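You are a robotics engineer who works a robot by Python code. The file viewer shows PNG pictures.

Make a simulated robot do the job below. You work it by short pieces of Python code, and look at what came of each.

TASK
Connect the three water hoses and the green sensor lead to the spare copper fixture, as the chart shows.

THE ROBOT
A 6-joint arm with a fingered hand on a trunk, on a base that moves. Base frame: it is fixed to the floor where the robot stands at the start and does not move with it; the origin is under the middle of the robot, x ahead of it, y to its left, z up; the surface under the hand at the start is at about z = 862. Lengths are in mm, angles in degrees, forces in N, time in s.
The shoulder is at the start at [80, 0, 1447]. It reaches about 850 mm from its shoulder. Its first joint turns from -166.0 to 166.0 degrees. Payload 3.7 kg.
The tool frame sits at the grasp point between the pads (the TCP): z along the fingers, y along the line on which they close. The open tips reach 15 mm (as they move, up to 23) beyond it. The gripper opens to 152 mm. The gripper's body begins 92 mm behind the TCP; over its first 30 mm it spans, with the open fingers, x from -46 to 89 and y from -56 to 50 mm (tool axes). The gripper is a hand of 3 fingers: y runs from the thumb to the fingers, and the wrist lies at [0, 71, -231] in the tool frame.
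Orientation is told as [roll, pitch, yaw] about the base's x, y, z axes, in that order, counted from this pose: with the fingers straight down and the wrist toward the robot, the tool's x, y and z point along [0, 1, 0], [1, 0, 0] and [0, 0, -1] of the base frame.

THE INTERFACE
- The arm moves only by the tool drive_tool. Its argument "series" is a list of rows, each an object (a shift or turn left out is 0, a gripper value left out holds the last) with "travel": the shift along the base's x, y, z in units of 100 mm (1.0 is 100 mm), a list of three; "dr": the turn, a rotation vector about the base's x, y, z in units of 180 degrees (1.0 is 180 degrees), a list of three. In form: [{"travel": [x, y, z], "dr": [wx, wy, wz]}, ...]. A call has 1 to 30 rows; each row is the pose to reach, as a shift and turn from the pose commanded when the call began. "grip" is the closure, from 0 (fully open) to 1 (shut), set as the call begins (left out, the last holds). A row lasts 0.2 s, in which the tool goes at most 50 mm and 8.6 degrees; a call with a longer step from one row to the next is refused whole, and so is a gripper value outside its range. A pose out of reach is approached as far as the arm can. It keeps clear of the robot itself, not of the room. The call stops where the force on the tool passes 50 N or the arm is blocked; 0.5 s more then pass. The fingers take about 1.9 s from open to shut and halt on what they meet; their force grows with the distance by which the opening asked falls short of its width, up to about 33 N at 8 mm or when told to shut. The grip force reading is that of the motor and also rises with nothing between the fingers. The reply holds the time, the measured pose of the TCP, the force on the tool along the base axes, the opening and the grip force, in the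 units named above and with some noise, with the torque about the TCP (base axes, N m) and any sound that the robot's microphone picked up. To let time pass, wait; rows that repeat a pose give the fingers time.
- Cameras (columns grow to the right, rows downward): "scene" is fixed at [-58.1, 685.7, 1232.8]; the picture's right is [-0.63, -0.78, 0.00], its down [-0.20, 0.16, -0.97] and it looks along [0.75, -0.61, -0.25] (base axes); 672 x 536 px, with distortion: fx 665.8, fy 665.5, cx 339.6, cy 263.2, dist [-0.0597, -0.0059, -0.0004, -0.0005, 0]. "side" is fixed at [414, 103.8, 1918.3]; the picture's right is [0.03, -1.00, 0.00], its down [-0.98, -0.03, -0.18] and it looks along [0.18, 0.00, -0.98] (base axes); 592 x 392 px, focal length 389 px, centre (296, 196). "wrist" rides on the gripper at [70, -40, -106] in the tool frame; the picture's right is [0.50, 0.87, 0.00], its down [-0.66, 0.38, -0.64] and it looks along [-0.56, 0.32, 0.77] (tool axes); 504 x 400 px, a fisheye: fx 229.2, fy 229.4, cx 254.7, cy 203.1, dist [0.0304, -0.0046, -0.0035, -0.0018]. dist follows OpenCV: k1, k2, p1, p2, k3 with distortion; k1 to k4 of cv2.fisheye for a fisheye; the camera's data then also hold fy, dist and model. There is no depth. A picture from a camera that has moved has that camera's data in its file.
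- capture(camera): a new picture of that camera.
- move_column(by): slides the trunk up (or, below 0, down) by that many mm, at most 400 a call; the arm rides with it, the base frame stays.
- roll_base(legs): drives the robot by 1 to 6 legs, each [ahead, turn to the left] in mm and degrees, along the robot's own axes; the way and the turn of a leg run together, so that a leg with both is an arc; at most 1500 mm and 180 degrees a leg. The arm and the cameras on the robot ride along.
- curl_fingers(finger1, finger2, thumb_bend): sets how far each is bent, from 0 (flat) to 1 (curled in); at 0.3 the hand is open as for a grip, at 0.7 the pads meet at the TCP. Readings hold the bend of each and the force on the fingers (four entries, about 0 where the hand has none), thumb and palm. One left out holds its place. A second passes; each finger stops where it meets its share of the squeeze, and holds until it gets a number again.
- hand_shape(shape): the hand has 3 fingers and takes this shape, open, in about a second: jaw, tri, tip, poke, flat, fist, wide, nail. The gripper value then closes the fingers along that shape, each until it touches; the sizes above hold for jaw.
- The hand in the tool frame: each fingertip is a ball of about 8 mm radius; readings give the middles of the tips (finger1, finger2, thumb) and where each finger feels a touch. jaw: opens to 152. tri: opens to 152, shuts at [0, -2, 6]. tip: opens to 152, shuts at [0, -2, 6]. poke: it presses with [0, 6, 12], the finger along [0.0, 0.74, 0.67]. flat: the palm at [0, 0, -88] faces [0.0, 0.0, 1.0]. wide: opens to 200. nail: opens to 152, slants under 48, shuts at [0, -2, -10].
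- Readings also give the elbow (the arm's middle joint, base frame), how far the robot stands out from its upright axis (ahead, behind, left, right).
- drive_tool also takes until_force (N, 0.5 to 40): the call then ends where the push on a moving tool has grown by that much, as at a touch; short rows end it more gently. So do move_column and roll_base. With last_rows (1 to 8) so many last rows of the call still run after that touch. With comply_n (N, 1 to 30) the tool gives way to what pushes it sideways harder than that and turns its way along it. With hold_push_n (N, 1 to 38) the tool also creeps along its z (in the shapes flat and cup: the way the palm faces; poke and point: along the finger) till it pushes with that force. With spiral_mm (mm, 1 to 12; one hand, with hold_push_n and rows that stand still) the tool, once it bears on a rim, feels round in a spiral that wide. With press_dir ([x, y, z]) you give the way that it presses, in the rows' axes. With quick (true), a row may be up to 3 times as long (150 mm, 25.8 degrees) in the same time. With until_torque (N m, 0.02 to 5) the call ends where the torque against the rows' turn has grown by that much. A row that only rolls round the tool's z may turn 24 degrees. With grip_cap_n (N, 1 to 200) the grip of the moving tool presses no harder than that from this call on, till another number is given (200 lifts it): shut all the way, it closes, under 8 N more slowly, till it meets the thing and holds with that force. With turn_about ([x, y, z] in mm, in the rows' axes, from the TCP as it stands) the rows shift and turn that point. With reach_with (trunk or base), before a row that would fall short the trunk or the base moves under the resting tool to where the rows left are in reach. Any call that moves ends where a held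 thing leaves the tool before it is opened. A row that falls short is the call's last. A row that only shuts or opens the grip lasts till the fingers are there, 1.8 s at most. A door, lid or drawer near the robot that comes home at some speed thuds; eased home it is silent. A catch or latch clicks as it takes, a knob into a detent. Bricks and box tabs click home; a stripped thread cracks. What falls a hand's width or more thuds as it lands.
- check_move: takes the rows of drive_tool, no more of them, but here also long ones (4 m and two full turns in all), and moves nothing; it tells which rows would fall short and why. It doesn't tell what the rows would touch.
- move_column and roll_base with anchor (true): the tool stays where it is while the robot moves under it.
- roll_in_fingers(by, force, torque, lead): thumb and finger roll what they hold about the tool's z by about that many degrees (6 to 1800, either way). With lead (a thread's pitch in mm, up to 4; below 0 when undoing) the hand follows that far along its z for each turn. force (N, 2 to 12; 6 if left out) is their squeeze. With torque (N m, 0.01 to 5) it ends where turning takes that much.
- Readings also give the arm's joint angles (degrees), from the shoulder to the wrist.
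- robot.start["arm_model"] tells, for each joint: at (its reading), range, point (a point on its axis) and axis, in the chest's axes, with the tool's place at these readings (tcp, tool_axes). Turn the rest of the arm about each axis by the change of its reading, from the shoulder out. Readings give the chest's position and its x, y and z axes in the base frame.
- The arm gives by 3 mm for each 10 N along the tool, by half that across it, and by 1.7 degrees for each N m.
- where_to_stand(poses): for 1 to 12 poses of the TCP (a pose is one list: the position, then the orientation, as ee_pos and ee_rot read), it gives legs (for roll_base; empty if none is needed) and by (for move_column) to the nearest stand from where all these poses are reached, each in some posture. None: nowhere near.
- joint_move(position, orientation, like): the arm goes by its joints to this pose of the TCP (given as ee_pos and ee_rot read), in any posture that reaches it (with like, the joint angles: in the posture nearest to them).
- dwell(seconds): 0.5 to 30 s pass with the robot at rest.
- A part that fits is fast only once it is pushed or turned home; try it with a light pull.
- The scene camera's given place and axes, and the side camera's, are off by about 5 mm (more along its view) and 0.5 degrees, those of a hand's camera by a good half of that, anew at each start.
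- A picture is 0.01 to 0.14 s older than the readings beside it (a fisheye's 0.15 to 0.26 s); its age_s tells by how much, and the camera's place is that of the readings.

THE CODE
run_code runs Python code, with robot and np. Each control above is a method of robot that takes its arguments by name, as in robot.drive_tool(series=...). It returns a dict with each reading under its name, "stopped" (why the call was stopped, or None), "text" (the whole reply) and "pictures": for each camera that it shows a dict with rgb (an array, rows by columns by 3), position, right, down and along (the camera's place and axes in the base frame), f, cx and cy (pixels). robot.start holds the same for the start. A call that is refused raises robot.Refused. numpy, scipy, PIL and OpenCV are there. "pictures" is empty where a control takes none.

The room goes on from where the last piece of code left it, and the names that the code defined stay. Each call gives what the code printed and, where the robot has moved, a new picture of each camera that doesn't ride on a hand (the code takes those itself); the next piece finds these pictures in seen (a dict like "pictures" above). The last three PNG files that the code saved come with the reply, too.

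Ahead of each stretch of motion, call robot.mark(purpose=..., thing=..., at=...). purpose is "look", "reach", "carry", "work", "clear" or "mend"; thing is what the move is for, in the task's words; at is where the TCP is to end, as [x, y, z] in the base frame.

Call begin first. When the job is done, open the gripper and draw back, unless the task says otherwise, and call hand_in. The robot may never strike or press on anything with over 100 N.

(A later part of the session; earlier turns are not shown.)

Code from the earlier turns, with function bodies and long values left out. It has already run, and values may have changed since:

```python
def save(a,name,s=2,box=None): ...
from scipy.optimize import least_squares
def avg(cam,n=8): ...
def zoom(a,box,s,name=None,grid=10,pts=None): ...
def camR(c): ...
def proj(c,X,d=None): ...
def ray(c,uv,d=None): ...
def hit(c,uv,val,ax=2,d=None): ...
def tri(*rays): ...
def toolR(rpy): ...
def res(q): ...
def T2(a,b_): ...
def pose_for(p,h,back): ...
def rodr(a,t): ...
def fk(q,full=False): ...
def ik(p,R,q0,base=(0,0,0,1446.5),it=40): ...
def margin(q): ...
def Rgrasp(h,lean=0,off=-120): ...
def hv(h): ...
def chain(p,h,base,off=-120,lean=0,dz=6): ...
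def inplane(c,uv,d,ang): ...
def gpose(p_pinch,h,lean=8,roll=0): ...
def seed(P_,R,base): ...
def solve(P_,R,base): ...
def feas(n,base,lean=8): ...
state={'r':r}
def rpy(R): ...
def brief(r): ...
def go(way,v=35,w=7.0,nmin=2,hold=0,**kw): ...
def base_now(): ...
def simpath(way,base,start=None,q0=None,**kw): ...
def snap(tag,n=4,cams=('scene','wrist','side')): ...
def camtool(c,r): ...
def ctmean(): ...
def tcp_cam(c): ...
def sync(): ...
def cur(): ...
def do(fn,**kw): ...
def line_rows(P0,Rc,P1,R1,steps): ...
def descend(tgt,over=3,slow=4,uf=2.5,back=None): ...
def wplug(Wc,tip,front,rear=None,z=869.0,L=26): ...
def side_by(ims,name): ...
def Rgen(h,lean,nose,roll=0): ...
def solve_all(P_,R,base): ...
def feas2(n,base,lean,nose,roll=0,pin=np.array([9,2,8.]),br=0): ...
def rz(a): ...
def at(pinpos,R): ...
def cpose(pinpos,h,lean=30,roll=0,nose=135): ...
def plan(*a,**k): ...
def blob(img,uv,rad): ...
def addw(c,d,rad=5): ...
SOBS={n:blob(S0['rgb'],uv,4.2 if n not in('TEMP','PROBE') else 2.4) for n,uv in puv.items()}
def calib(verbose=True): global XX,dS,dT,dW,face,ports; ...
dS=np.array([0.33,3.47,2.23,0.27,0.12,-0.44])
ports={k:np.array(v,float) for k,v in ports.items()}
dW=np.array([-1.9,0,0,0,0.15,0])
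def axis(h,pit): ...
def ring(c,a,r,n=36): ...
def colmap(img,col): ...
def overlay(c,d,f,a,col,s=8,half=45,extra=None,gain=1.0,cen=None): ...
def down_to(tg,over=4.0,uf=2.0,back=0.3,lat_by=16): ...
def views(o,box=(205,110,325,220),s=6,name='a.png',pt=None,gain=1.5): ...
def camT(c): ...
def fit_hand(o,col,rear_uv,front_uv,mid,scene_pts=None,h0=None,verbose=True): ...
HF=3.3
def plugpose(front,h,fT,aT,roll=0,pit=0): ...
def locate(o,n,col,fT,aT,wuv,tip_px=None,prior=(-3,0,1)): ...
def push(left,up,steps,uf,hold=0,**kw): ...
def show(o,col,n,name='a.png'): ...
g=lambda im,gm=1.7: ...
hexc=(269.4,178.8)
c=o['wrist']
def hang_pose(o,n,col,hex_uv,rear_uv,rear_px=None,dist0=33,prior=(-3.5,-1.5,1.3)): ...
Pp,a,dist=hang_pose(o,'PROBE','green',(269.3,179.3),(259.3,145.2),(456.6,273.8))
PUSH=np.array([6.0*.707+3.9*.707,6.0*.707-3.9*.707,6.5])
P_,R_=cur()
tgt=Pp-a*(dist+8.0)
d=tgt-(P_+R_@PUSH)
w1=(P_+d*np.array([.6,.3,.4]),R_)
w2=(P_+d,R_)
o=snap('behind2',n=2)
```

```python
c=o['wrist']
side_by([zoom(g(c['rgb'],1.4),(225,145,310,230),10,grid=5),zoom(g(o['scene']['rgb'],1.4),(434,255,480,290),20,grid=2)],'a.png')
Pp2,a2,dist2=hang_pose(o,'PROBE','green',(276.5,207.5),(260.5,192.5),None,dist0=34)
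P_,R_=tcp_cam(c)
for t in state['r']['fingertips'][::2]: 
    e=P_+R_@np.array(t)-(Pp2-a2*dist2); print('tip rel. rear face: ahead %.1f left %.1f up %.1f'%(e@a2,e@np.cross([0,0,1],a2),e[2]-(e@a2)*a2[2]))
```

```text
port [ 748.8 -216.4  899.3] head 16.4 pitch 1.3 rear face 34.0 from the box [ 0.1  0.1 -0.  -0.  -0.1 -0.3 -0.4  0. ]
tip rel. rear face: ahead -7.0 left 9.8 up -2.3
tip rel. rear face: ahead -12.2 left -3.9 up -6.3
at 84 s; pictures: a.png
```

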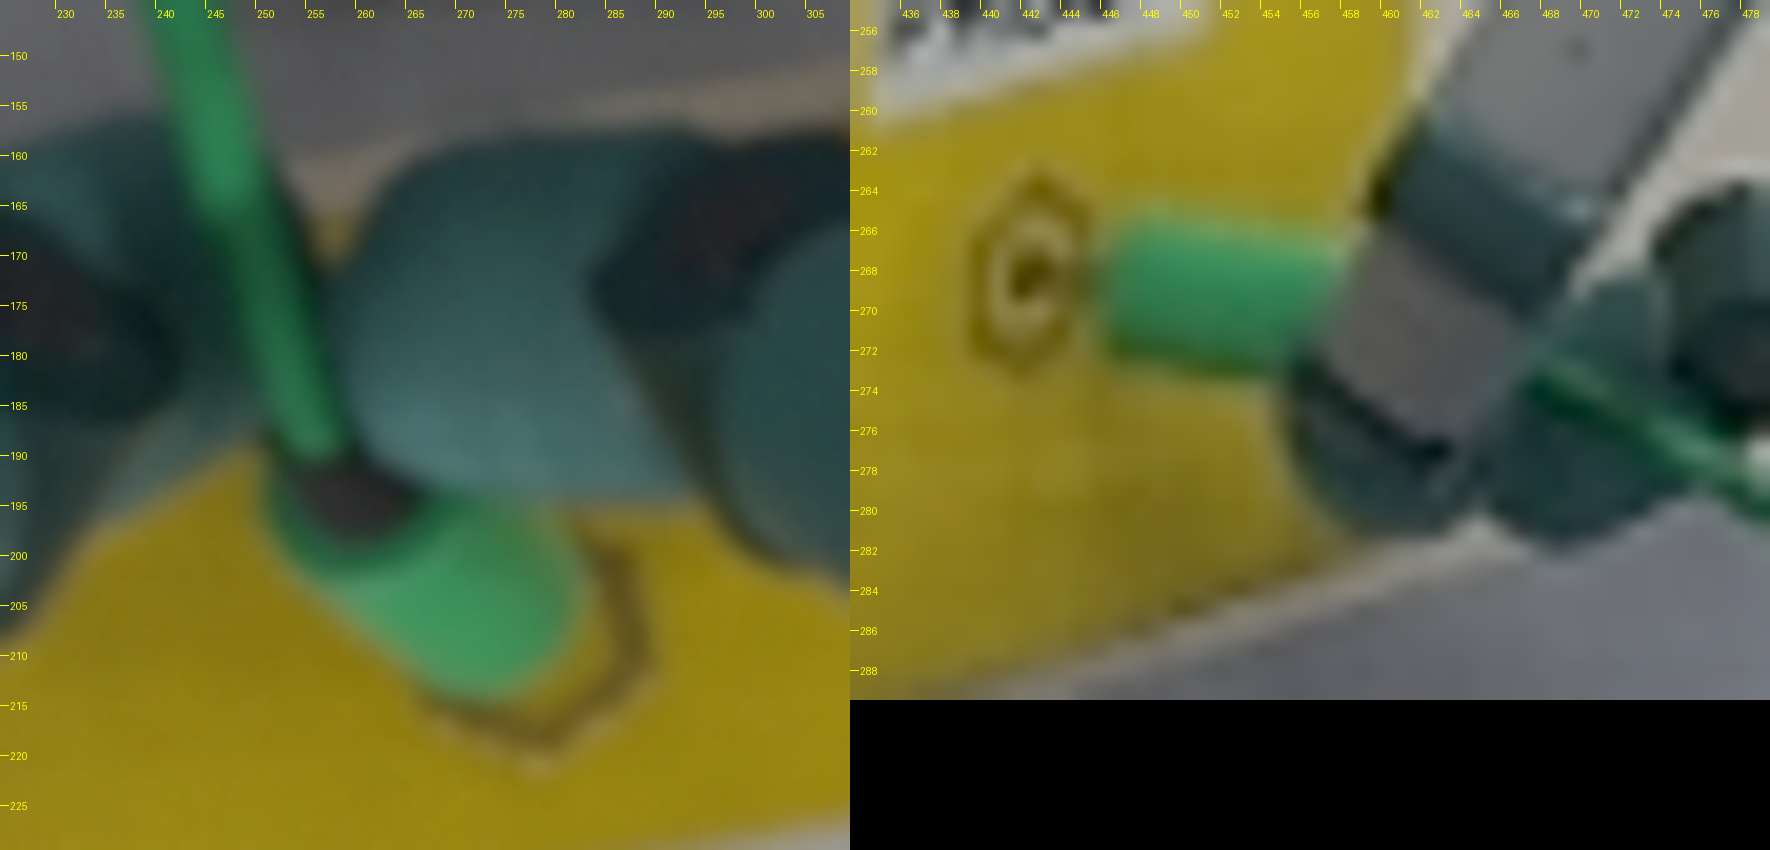

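```python
robot.mark(purpose='work',thing='green sensor lead plug into PROBE',at=[718,-216,901])
rows=[{'travel':((hv(HF+90)*l+hv(HF)*s+[0,0,z])/100).tolist()} for l,s,z in [(2,0,0),(4.5,0,.2),(7,0,.4),(9,.3,.5),(9,1,.5)]]
r=do('drive_tool',series=rows,until_force=4)
o=snap('straight',n=3);c=o['wrist']
side_by([zoom(g(c['rgb'],1.4),(220,145,305,230),10,grid=5),zoom(g(o['scene']['rgb'],1.4),(434,255,480,290),20,grid=2)],'a.png')
```

```text
stopped: None | time=85.0 ee_pos=[708.4, -217.0, 900.6] ee_rot=[-22.9, -21.3, 56.6] contact_force=[-1.1, -0.1, 0.6] moment=[-0.05, 0.0, -0.02] bend=[0.69, 0.0, 0.69] finger forces=[0.4, 0.1, 0.0, 0.0, 0.0, 0.0] fingertips=[[8.8, 4.6, 6.9], [-99.6, 57.3, -13.8], [-0.1, -11.6, 6.7]] joint angles=[-46.1, 8.4, 0.0, 85.1, -27.1, -93.1, -38.7] robot x, y, heading=[221.7, -175.1, -38.8] chest position=[219.6, -172.8, 1476.9]
  >> touch: [[0.4, 5.8, 7.3], -, -]
  >> joints allow a turn about the tool's z of: [220.0, -110.0]
  tcp [ 709.  -218.4  900.9] [-22.9 -21.2  56.7]
at 85 s; pictures: scene, side, a.png
```

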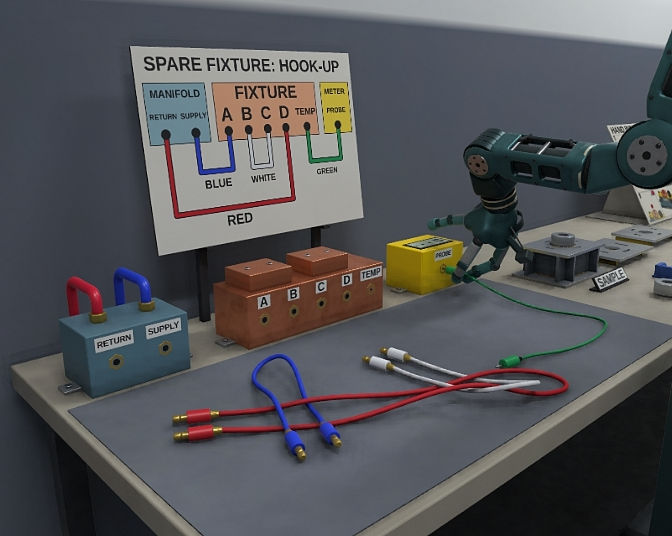

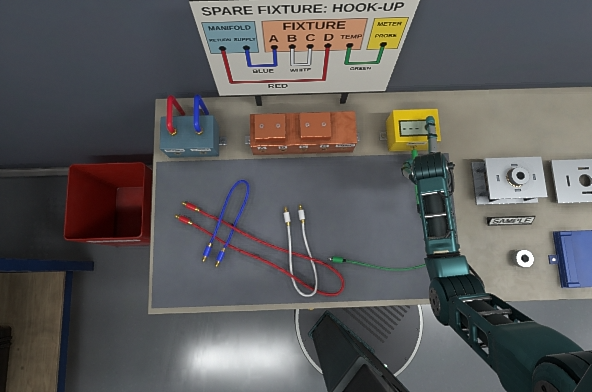

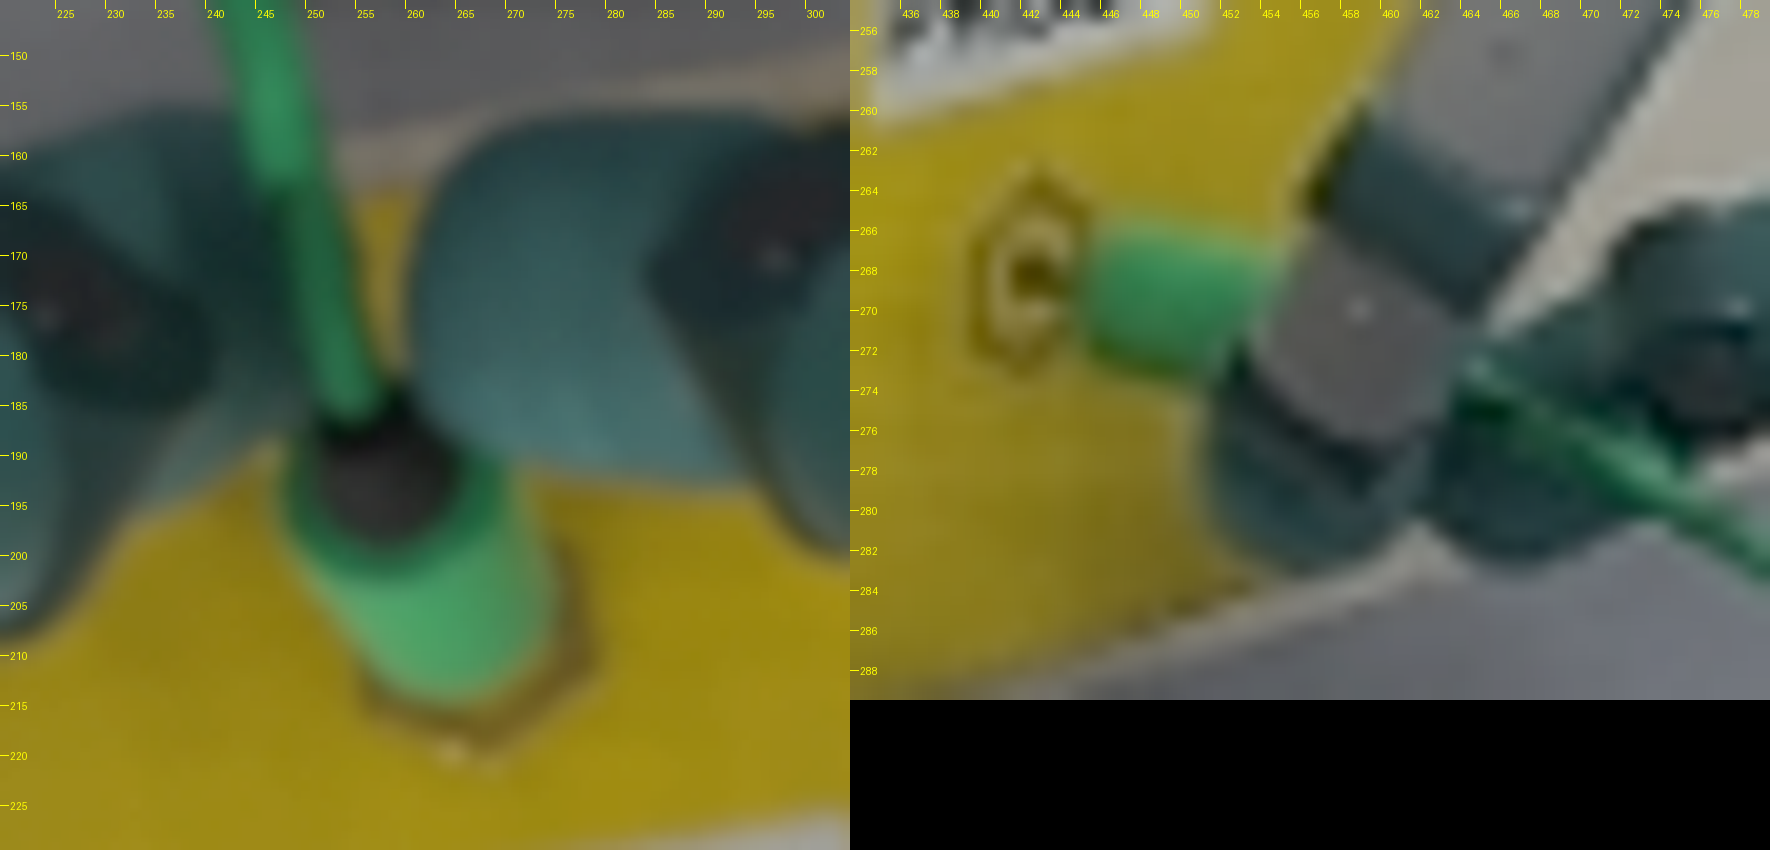

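```python
P_a=cur()[0].copy()
r=push(0.8,0,list(np.arange(1,13.1,1.0)),9.0)
print('advance',(cur()[0]-P_a)@hv(HF))
o=snap('pushed',n=3);c=o['wrist']
side_by([zoom(g(c['rgb'],1.4),(220,145,305,230),10,grid=5),zoom(g(o['scene']['rgb'],1.4),(434,255,480,290),20,grid=2)],'a.png')
```

```text
stopped: None | time=88.2 ee_pos=[722.1, -216.3, 901.0] ee_rot=[-22.9, -21.3, 56.6] contact_force=[0.4, -0.1, -0.2] moment=[0.01, 0.05, 0.0] bend=[0.69, 0.0, 0.69] finger forces=[1.3, 0.0, 0.1, 0.0, 1.2, 0.0] fingertips=[[8.7, 5.2, 6.6], [-99.6, 57.3, -13.8], [-0.1, -9.3, 6.4]] joint angles=[-46.0, 10.6, 0.0, 82.2, -27.1, -92.4, -38.5] robot x, y, heading=[221.7, -175.1, -38.8] chest position=[220.0, -172.9, 1476.9]
  >> touch: [[4.0, 3.7, 2.7], -, [-0.1, -5.8, -1.8]]
  >> joints allow a turn about the tool's z of: [220.0, -110.0]
  tcp [ 721.1 -216.8  901.2] [-22.8 -21.2  56.6]
advance 12.217705034016182
at 88 s; pictures: scene, side, a.png
```

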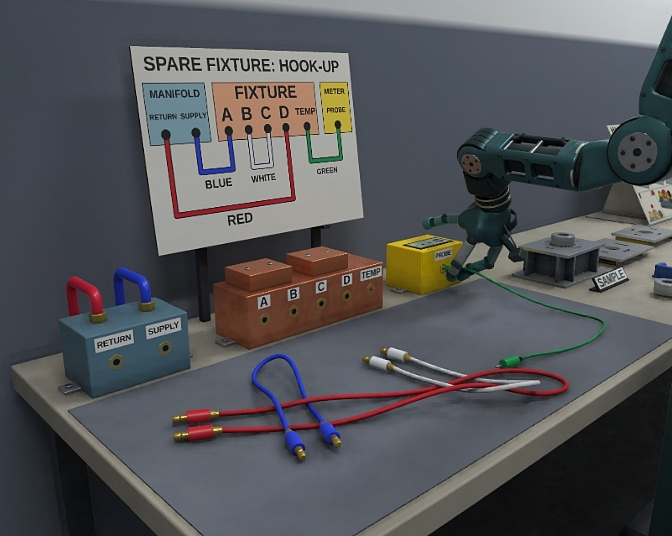

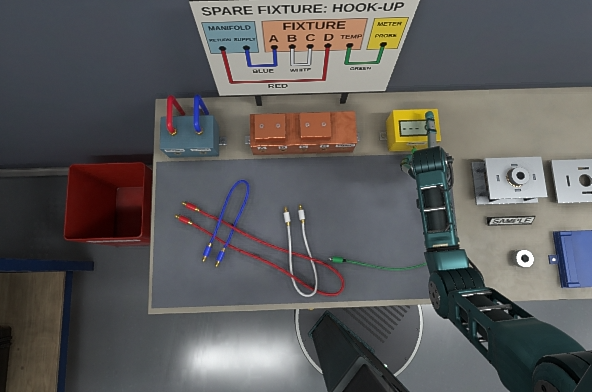

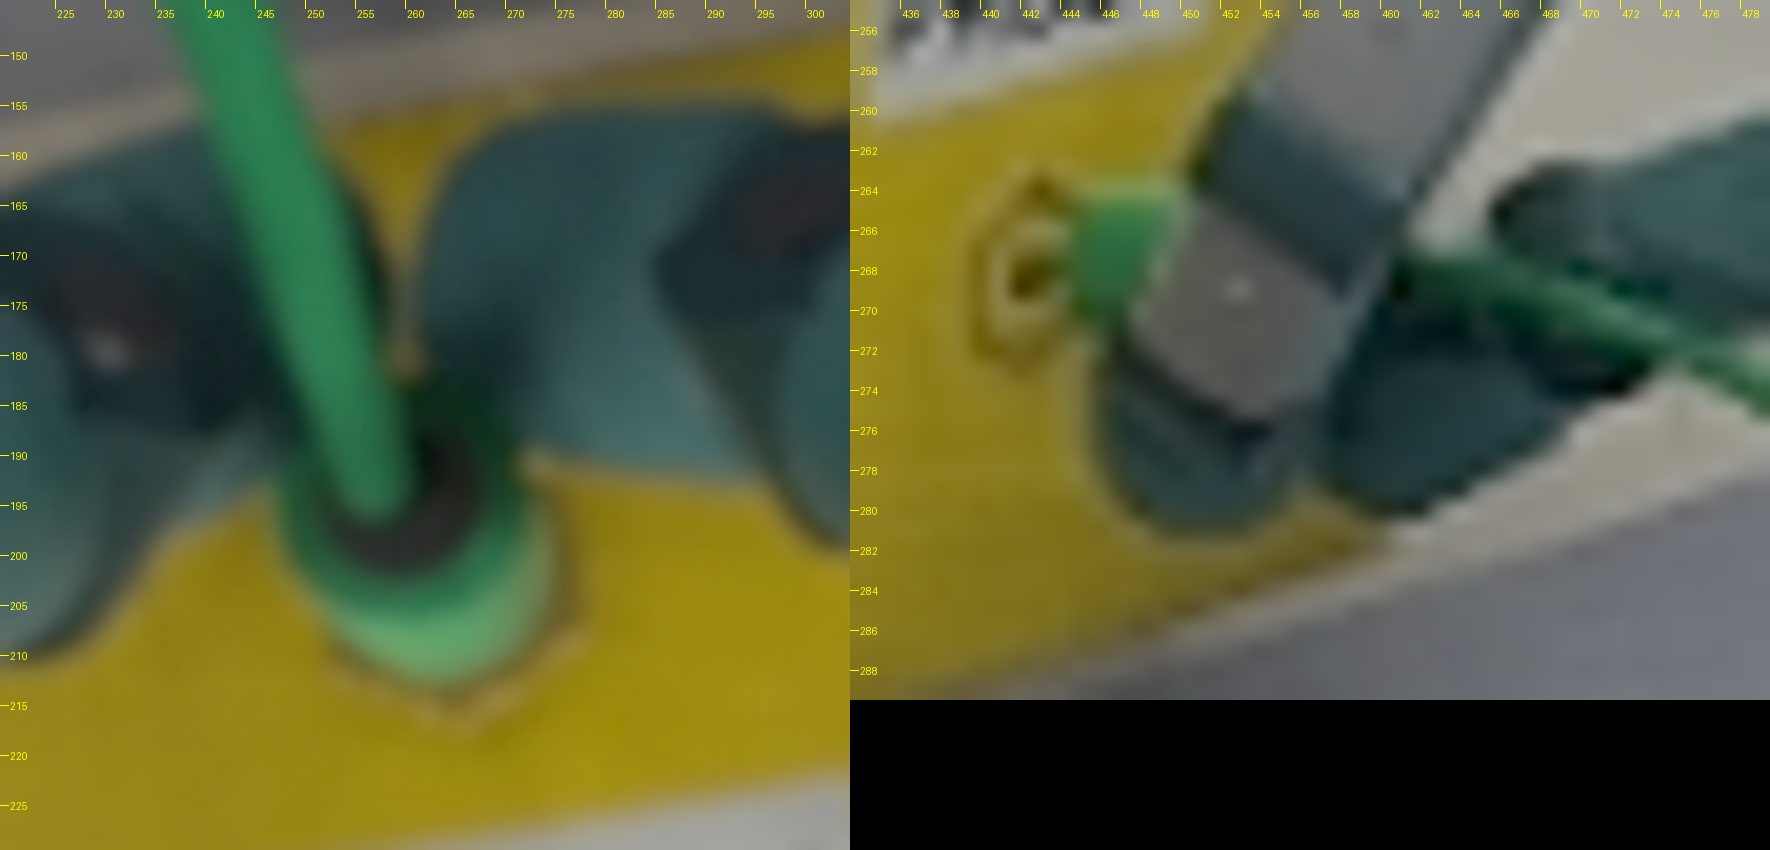

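```python
robot.mark(purpose='mend',thing='green sensor lead plug in PROBE',at=[724,-224,905])
r=do('drive_tool',series=[{'travel':[0,0,-z/100]} for z in (2.5,5.5,8.5,11,12)])
r=do('curl_fingers',finger1=0.57,thumb_bend=0.64)
o=snap('hang2',n=3);c=o['wrist']
side_by([zoom(g(c['rgb'],1.4),(220,155,305,240),10,grid=5),zoom(g(o['scene']['rgb'],1.4),(434,255,480,290),20,grid=2)],'a.png')
```

```text
stopped: stopped in row 2: the held thing left the tool; the commanded pose is now the measured one | time=89.2 ee_pos=[720.0, -214.9, 899.5] ee_rot=[-22.9, -21.3, 56.6] contact_force=[-0.7, 0.5, -0.1] moment=[0.0, 0.03, 0.0] bend=[0.68, 0.0, 0.69] finger forces=[0.0, 0.0, 0.0, 0.1, 0.4, 0.0] fingertips=[[10.5, 6.1, 7.5], [-99.6, 57.3, -13.8], [0.6, -11.0, 6.8]] joint angles=[-46.1, 10.7, 0.0, 81.7, -27.1, -92.1, -38.2] robot x, y, heading=[221.7, -175.1, -38.8] chest position=[220.0, -172.9, 1476.9]
  >> touch: [-, -, [1.2, -6.5, -1.6]]
  >> joints allow a turn about the tool's z of: [220.0, -110.0]
  >> stopped in row 2: the held thing left the tool; the commanded pose is now the measured one
  tcp [ 721.8 -215.5  899.4] [-22.8 -21.2  56.4]
stopped: None | time=90.1 ee_pos=[719.7, -214.8, 899.4] ee_rot=[-22.9, -21.3, 56.6] contact_force=[-0.7, -0.1, 0.6] mean force=[-0.23, 0.09, 0.08] moment=[0.01, -0.01, 0.0] bend=[0.56, 0.0, 0.64] finger forces=[0.0, 0.0, 0.0, 0.0, 0.0, 0.0] fingertips=[[28.1, 16.7, 7.5], [-99.6, 57.3, -13.8], [0.0, -20.4, 6.2]] joint angles=[-46.1, 10.6, 0.0, 81.7, -27.1, -92.1, -38.2] robot x, y, heading=[221.7, -175.1, -38.8] chest position=[219.9, -172.8, 1476.9]
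  tcp [ 721.5 -215.4  899.3] [-22.7 -21.2  56.4]
at 90 s; pictures: scene, side, a.png
```

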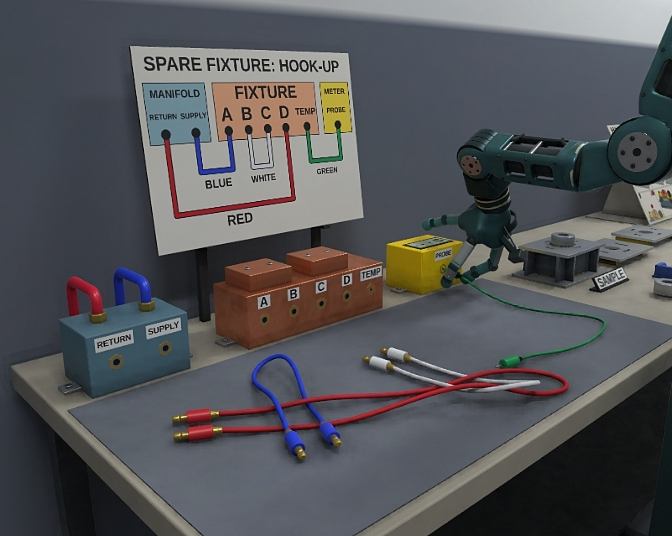

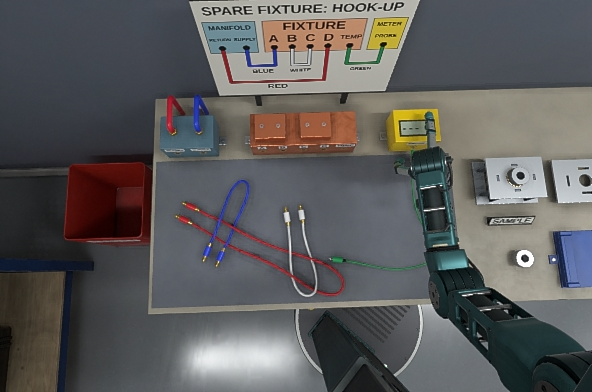

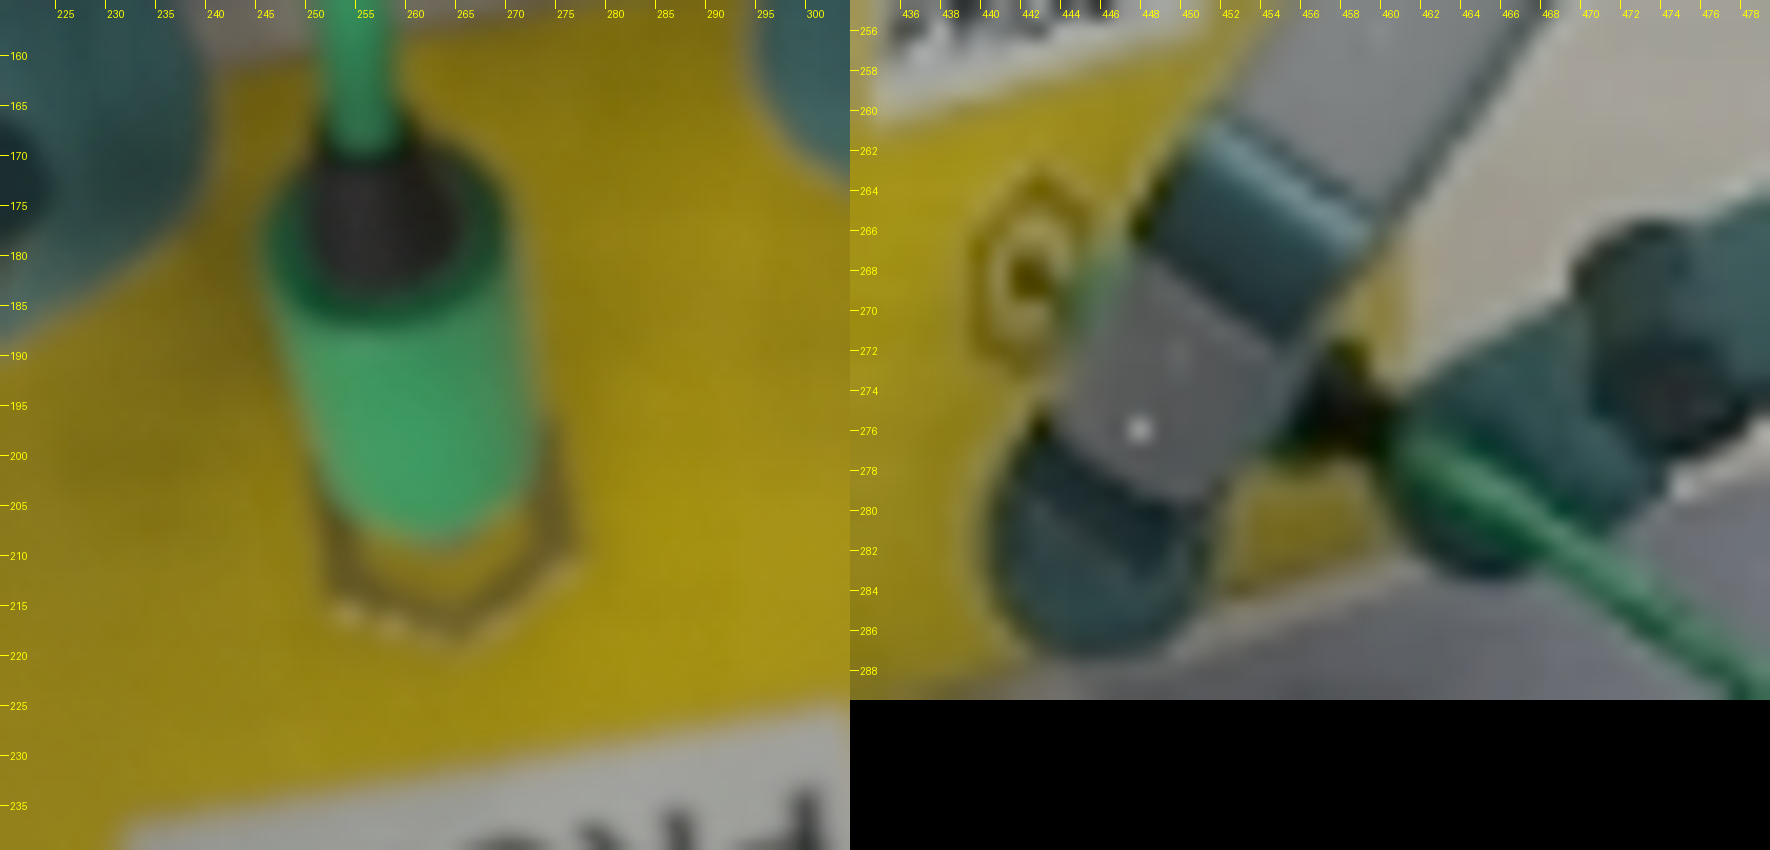

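```python
Pp,a,dist=hang_pose(o,'PROBE','green',(263.8,205.3),(258,177.3),None,dist0=33)
PINQ=np.array([9.5,2.3,6.3])
P_,R_=cur()
tgt=Pp-a*(dist-8.5)
d=tgt-(P_+R_@PINQ);print(tgt,d)
r=do('drive_tool',series=[{'travel':(d*f_/100).tolist()} for f_ in (.5,1,1)])
o=snap('equ',n=2);views(o,name='a.png')
r=do('curl_fingers',finger1=0.64,thumb_bend=0.70)
r=do('dwell',seconds=0.5)
o=snap('equ2',n=2);views(o,name='b.png')
```

```text
port [ 748.8 -214.6  899.5] head 0.5 pitch 10.6 rear face 33.0 from the box [-0.   0.1 -0.   0.  -0.1  0.3 -0.3  0. ]
[ 724.7 -214.8  895. ] [ 5.4 -7.6  3.7]
stopped: None | time=90.9 ee_pos=[726.2, -223.6, 903.3] ee_rot=[-22.8, -21.3, 56.6] contact_force=[0.6, -1.4, -0.6] moment=[0.01, 0.02, -0.02] bend=[0.56, 0.0, 0.64] finger forces=[0.0, 0.0, 0.0, 0.0, 0.1, 0.0] fingertips=[[29.8, 16.9, 7.2], [-99.6, 57.3, -13.8], [0.0, -20.4, 6.2]] joint angles=[-44.7, 11.3, 0.0, 81.4, -27.0, -91.8, -39.7] robot x, y, heading=[221.7, -175.1, -38.8] chest position=[220.0, -173.0, 1476.9]
  >> joints allow a turn about the tool's z of: [220.0, -110.0]
  tcp [ 726.8 -223.7  901.8] [-22.7 -21.3  56.6]
stopped: None | time=92.2 ee_pos=[725.7, -223.4, 903.3] ee_rot=[-22.8, -21.3, 56.6] contact_force=[-0.4, -0.1, 0.4] mean force=[-0.79, 0.12, -0.07] moment=[0.0, -0.01, 0.0] bend=[0.63, 0.0, 0.7] finger forces=[7.6, 0.0, 0.1, 0.0, 7.6, 0.0] fingertips=[[17.5, 10.0, 6.6], [-99.6, 57.3, -13.8], [0.7, -6.7, 6.2]] joint angles=[-44.7, 11.2, 0.0, 81.5, -27.1, -91.9, -39.6] robot x, y, heading=[221.7, -175.1, -38.8] chest position=[219.7, -172.8, 1476.9]
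  >> touch: [[13.9, 6.1, 5.9], -, [4.1, -3.1, 4.6]]
  tcp [ 726.3 -223.4  901.8] [-22.8 -21.2  56.6]
stopped: None | time=92.7 ee_pos=[725.8, -223.5, 903.3] ee_rot=[-22.8, -21.3, 56.6] contact_force=[-1.1, -1.0, -0.4] mean force=[-0.77, 0.08, 0.43] moment=[-0.01, 0.03, 0.02] bend=[0.64, 0.0, 0.7] finger forces=[7.7, 0.0, 0.0, 0.0, 7.7, 0.0] fingertips=[[17.5, 10.0, 6.6], [-99.6, 57.3, -13.8], [0.7, -6.7, 6.2]] joint angles=[-44.7, 11.3, 0.0, 81.4, -27.1, -91.9, -39.6] robot x, y, heading=[221.7, -175.1, -38.8] chest position=[219.7, -172.9, 1476.9]
  >> touch: [[14.1, 5.9, 5.3], -, [4.6, -3.7, 4.9]]
  tcp [ 726.4 -223.6  901.8] [-22.8 -21.2  56.6]
at 93 s; pictures: scene, side, a.png, b.png
```

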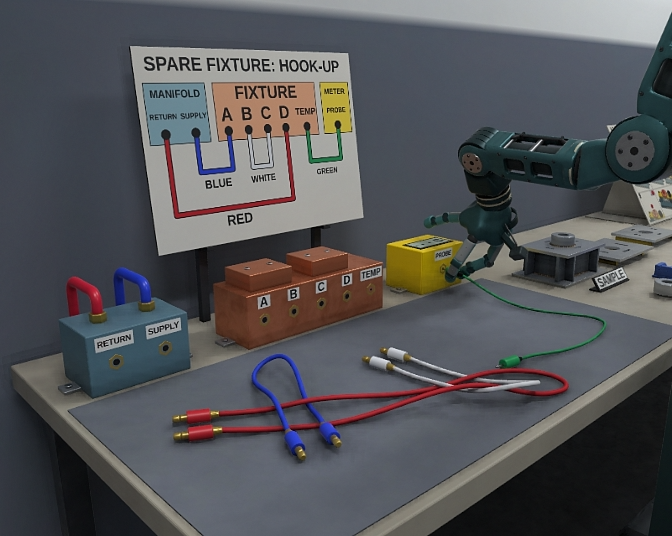

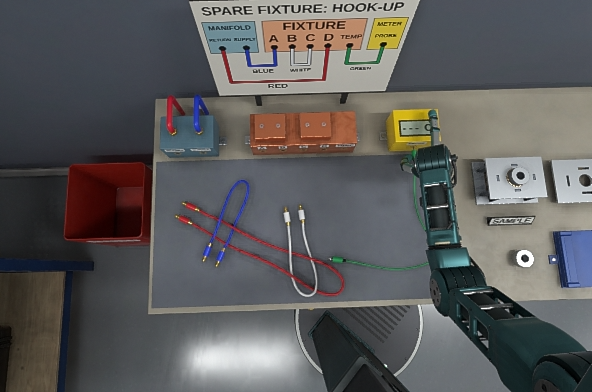

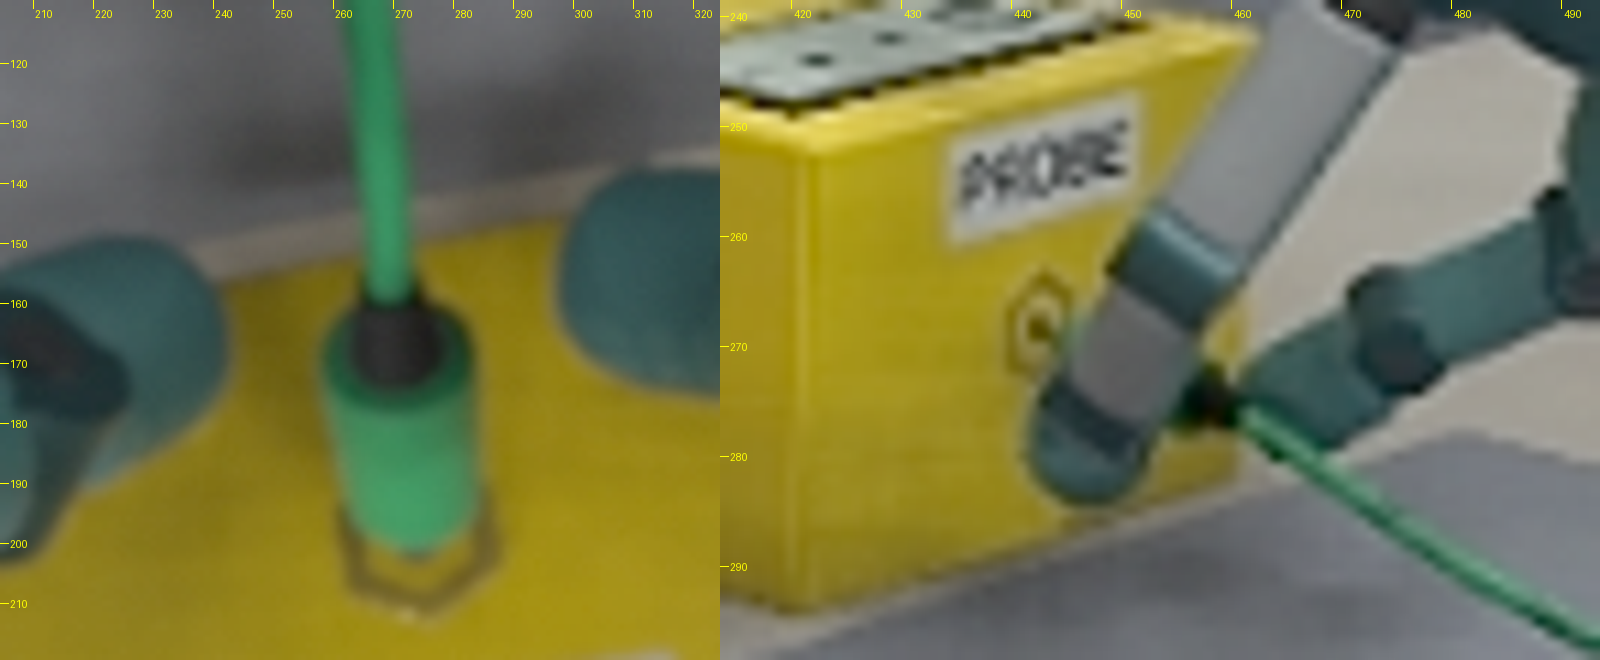

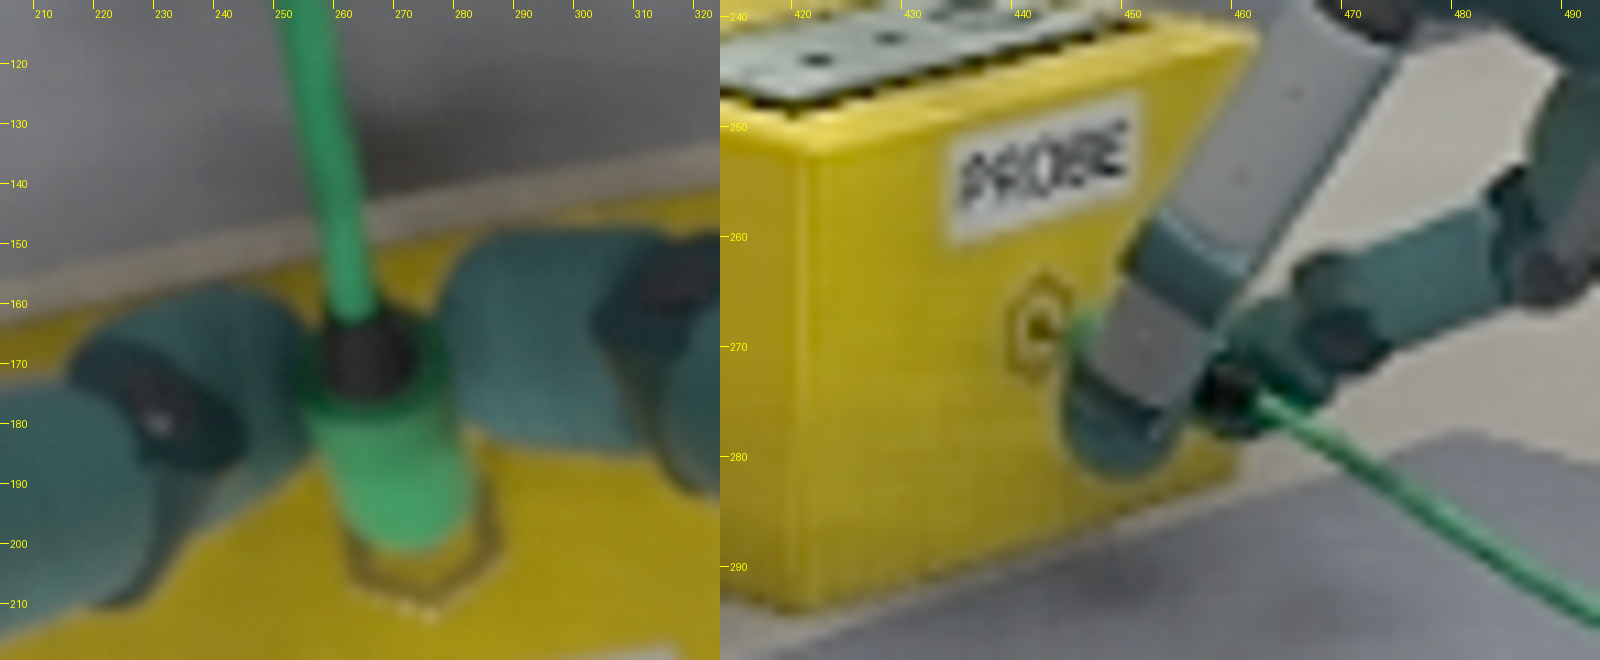

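```python
r=do('curl_fingers',finger1=0.68)
o=snap('equ3',n=2);views(o,name='a.png')
```

```text
stopped: None | time=93.5 ee_pos=[725.9, -224.2, 902.8] ee_rot=[-22.8, -21.3, 56.7] contact_force=[-2.2, -0.3, -0.1] mean force=[-1.8, 0.44, -0.07] moment=[0.02, 0.04, 0.0] bend=[0.62, 0.0, 0.7] finger forces=[5.1, 0.1, 0.0, 0.1, 5.3, 0.0] fingertips=[[18.5, 9.8, 11.4], [-99.6, 57.3, -13.8], [0.5, -8.2, 5.6]] joint angles=[-44.7, 11.2, 0.0, 81.5, -27.1, -91.9, -39.7] robot x, y, heading=[221.7, -175.1, -38.8] chest position=[219.6, -172.8, 1476.9]
  >> touch: [[12.6, 6.8, 8.4], -, [3.5, -3.9, 5.4]]
  tcp [ 727.  -224.2  902.6] [-22.8 -21.2  56.6]
at 94 s; pictures: scene, side, a.png
```

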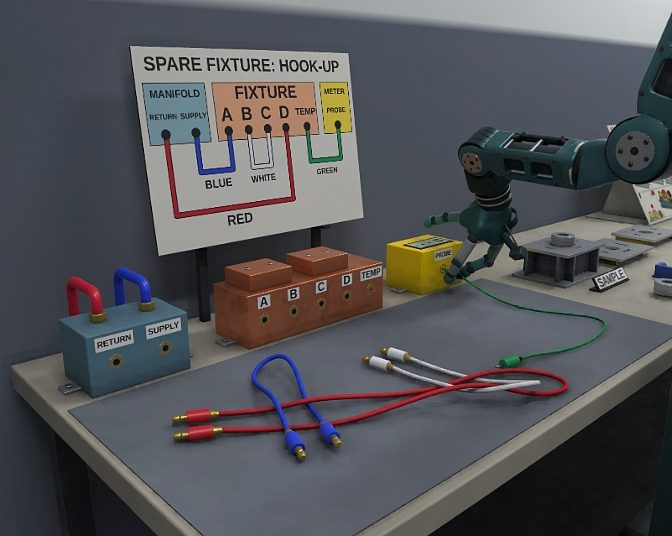

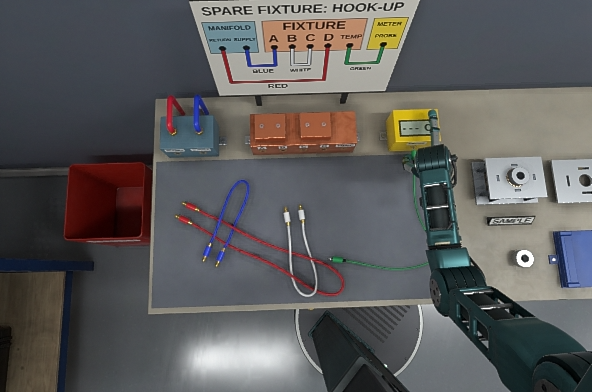

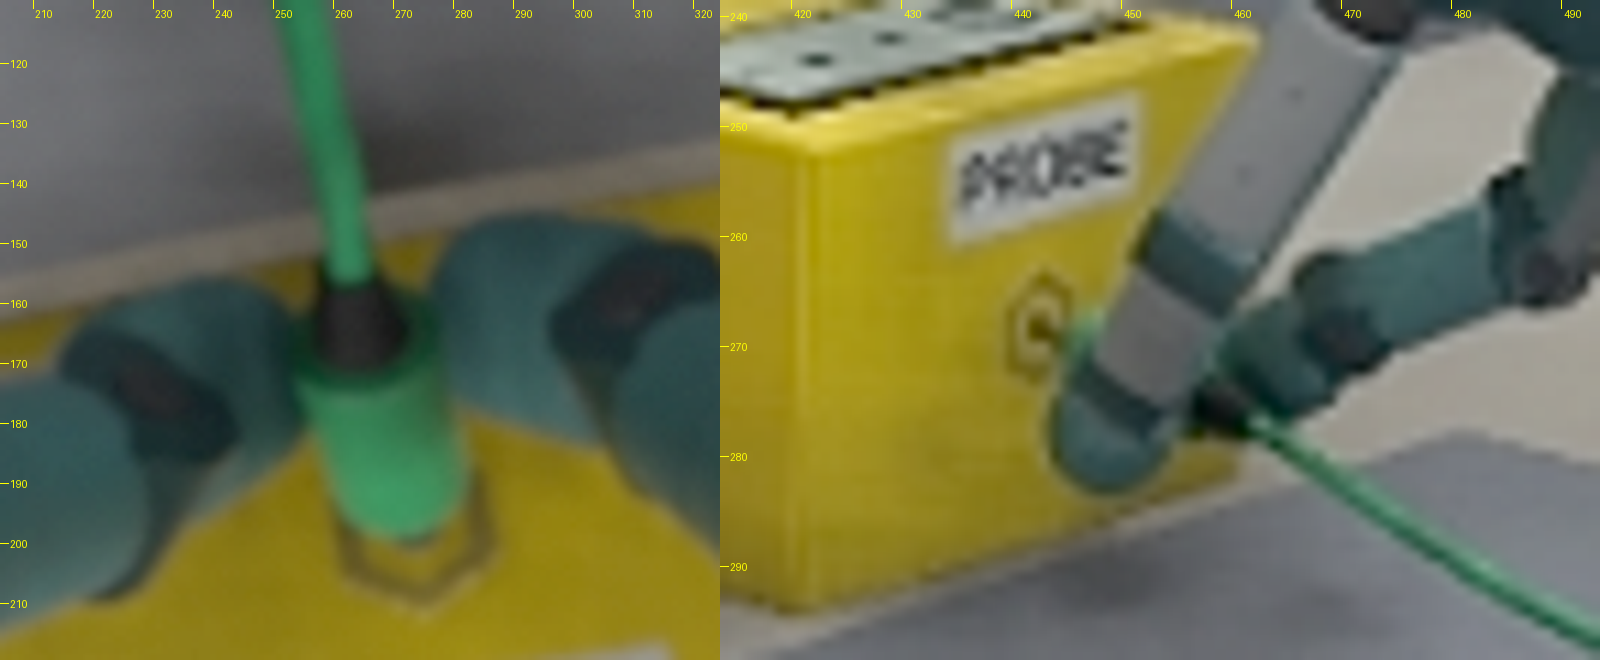

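```python
robot.mark(purpose='work',thing='green sensor lead plug into PROBE',at=[734,-224,907])
P_a=cur()[0].copy()
rows=[{'travel':((hv(HF)*s+[0,0,z])/100).tolist()} for s,z in [(0,2),(0,4),(.5,4.5),(1.5,4.5),(2.5,4.5),(3.5,4.5),(3.5,4.5),(3.5,4.5)]]
r=do('drive_tool',series=rows,until_force=9)
print('advance',(cur()[0]-P_a)@hv(HF))
o=snap('push3',n=3);c=o['wrist']
side_by([zoom(g(c['rgb'],1.4),(225,140,310,225),10,grid=5),zoom(g(o['scene']['rgb'],1.4),(434,255,480,290),20,grid=2)],'a.png')
```

```text
stopped: None | time=95.3 ee_pos=[728.0, -222.9, 909.3] ee_rot=[-22.7, -21.0, 56.6] contact_force=[-4.9, 0.0, -0.3] mean force=[-4.52, -0.02, -0.89] moment=[-0.01, 0.01, 0.06] bend=[0.61, 0.0, 0.7] finger forces=[5.3, 0.0, 0.0, 0.0, 4.9, 0.1] fingertips=[[18.3, 10.6, 13.6], [-99.6, 57.3, -13.8], [0.3, -7.1, 4.7]] joint angles=[-44.7, 11.7, 0.0, 82.0, -27.1, -92.9, -40.3] robot x, y, heading=[221.7, -175.1, -38.8] chest position=[220.2, -171.3, 1477.9]
  >> touch: [[14.1, 6.6, 10.6], -, [3.9, -1.4, 5.0]]
  >> joints allow a turn about the tool's z of: [220.0, -110.0]
  tcp [ 727.8 -223.8  908.7] [-22.6 -21.   56.6]
advance 0.8069807767747327
at 95 s; pictures: scene, side, a.png
```

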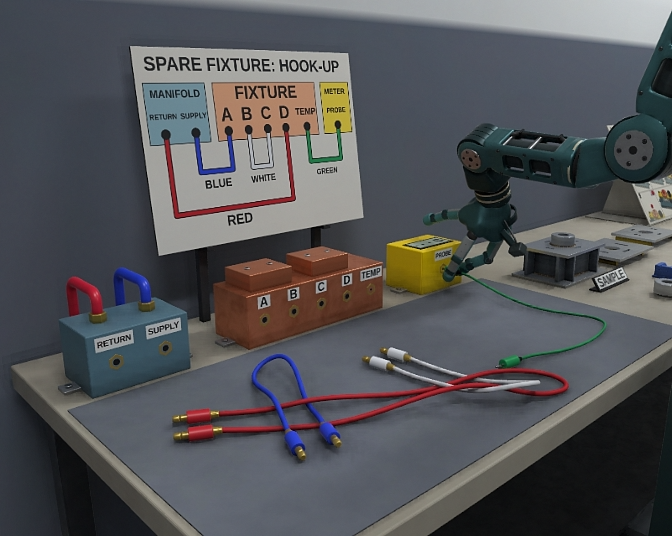

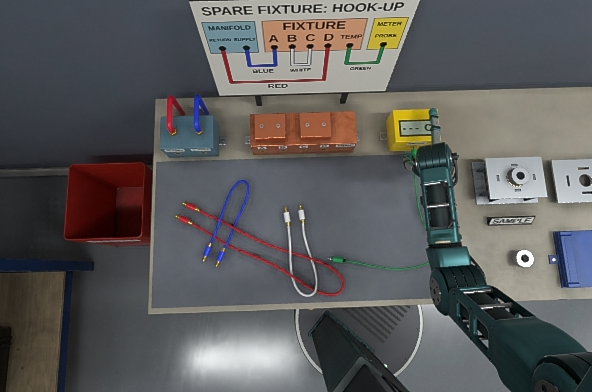

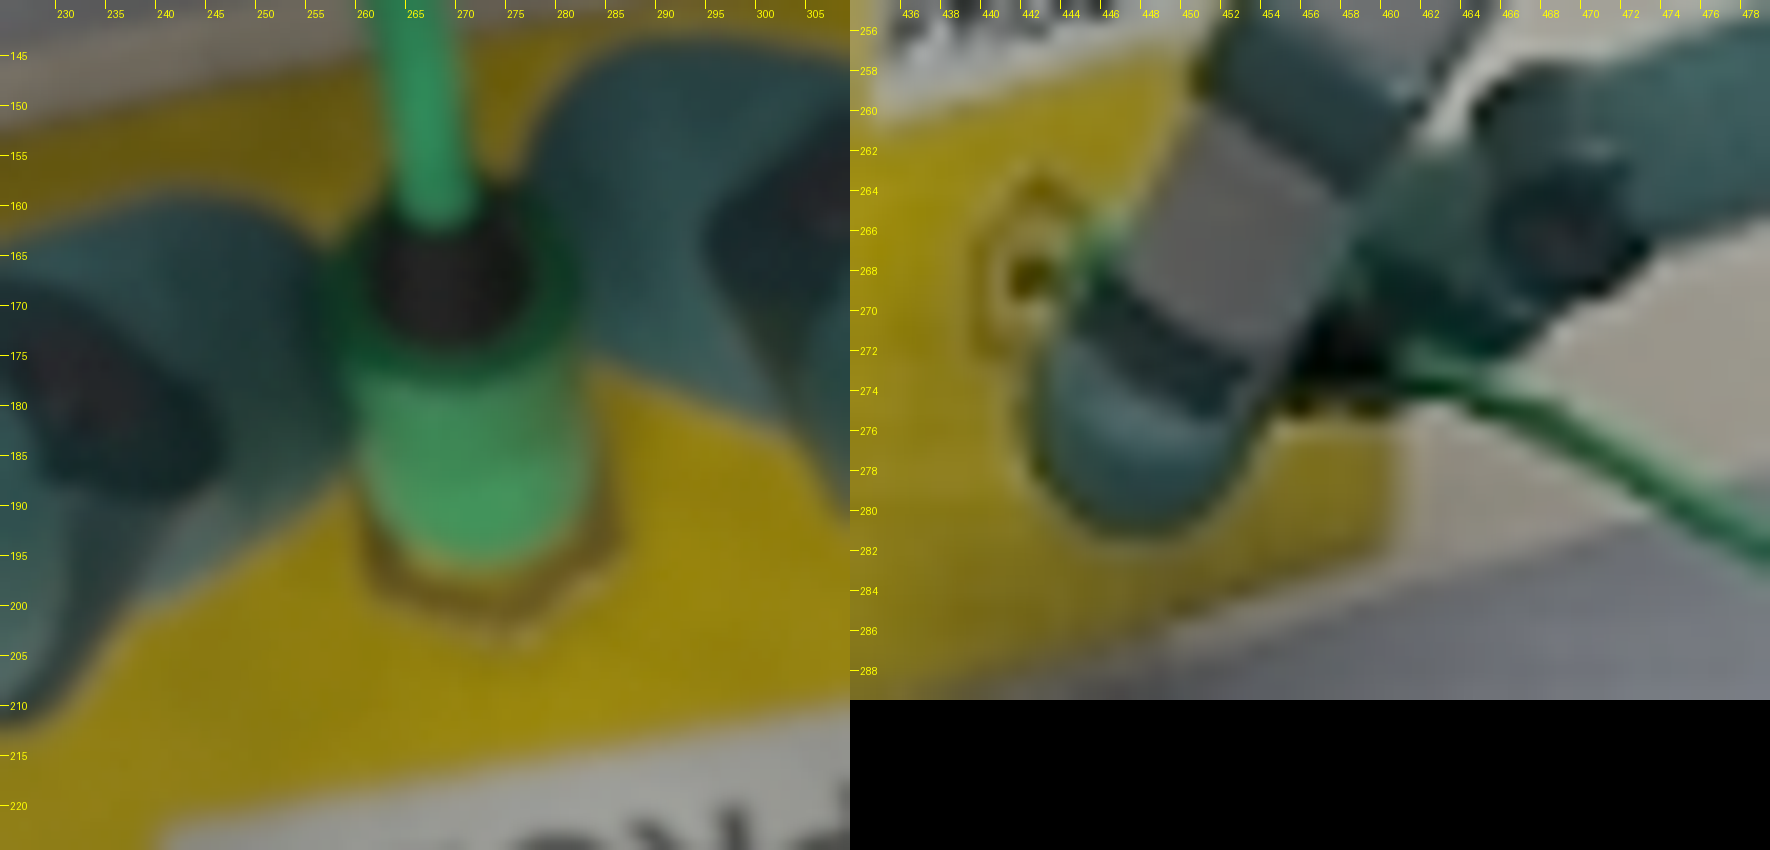

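```python
r=push(0,0,[1,2,3,4],0,hold=2)
print('advance',(cur()[0]-P_a)@hv(HF))
o=snap('push4',n=3);c=o['wrist']
side_by([zoom(g(c['rgb'],1.4),(225,140,310,225),10,grid=5),zoom(g(o['scene']['rgb'],1.4),(434,255,480,290),20,grid=2)],'a.png')
```

```text
stopped: None | time=96.6 ee_pos=[731.9, -222.9, 907.9] ee_rot=[-22.6, -21.0, 56.6] contact_force=[-5.3, -2.0, -1.1] mean force=[-5.72, -1.2, -0.74] moment=[-0.03, 0.04, 0.07] bend=[0.61, 0.0, 0.7] finger forces=[5.1, 0.0, 0.0, 0.0, 5.3, 0.1] fingertips=[[18.1, 10.5, 11.8], [-99.6, 57.3, -13.8], [0.3, -7.1, 4.7]] joint angles=[-44.7, 12.5, 0.0, 80.9, -27.1, -92.7, -40.1] robot x, y, heading=[221.7, -175.1, -38.8] chest position=[220.2, -171.6, 1477.9]
  >> touch: [[14.3, 7.3, 10.1], -, [4.1, -2.6, 4.6]]
  >> joints allow a turn about the tool's z of: [220.0, -110.0]
  tcp [ 730.7 -222.6  907.2] [-22.7 -21.   56.6]
advance 3.791070241568814
at 97 s; pictures: scene, side, a.png
```

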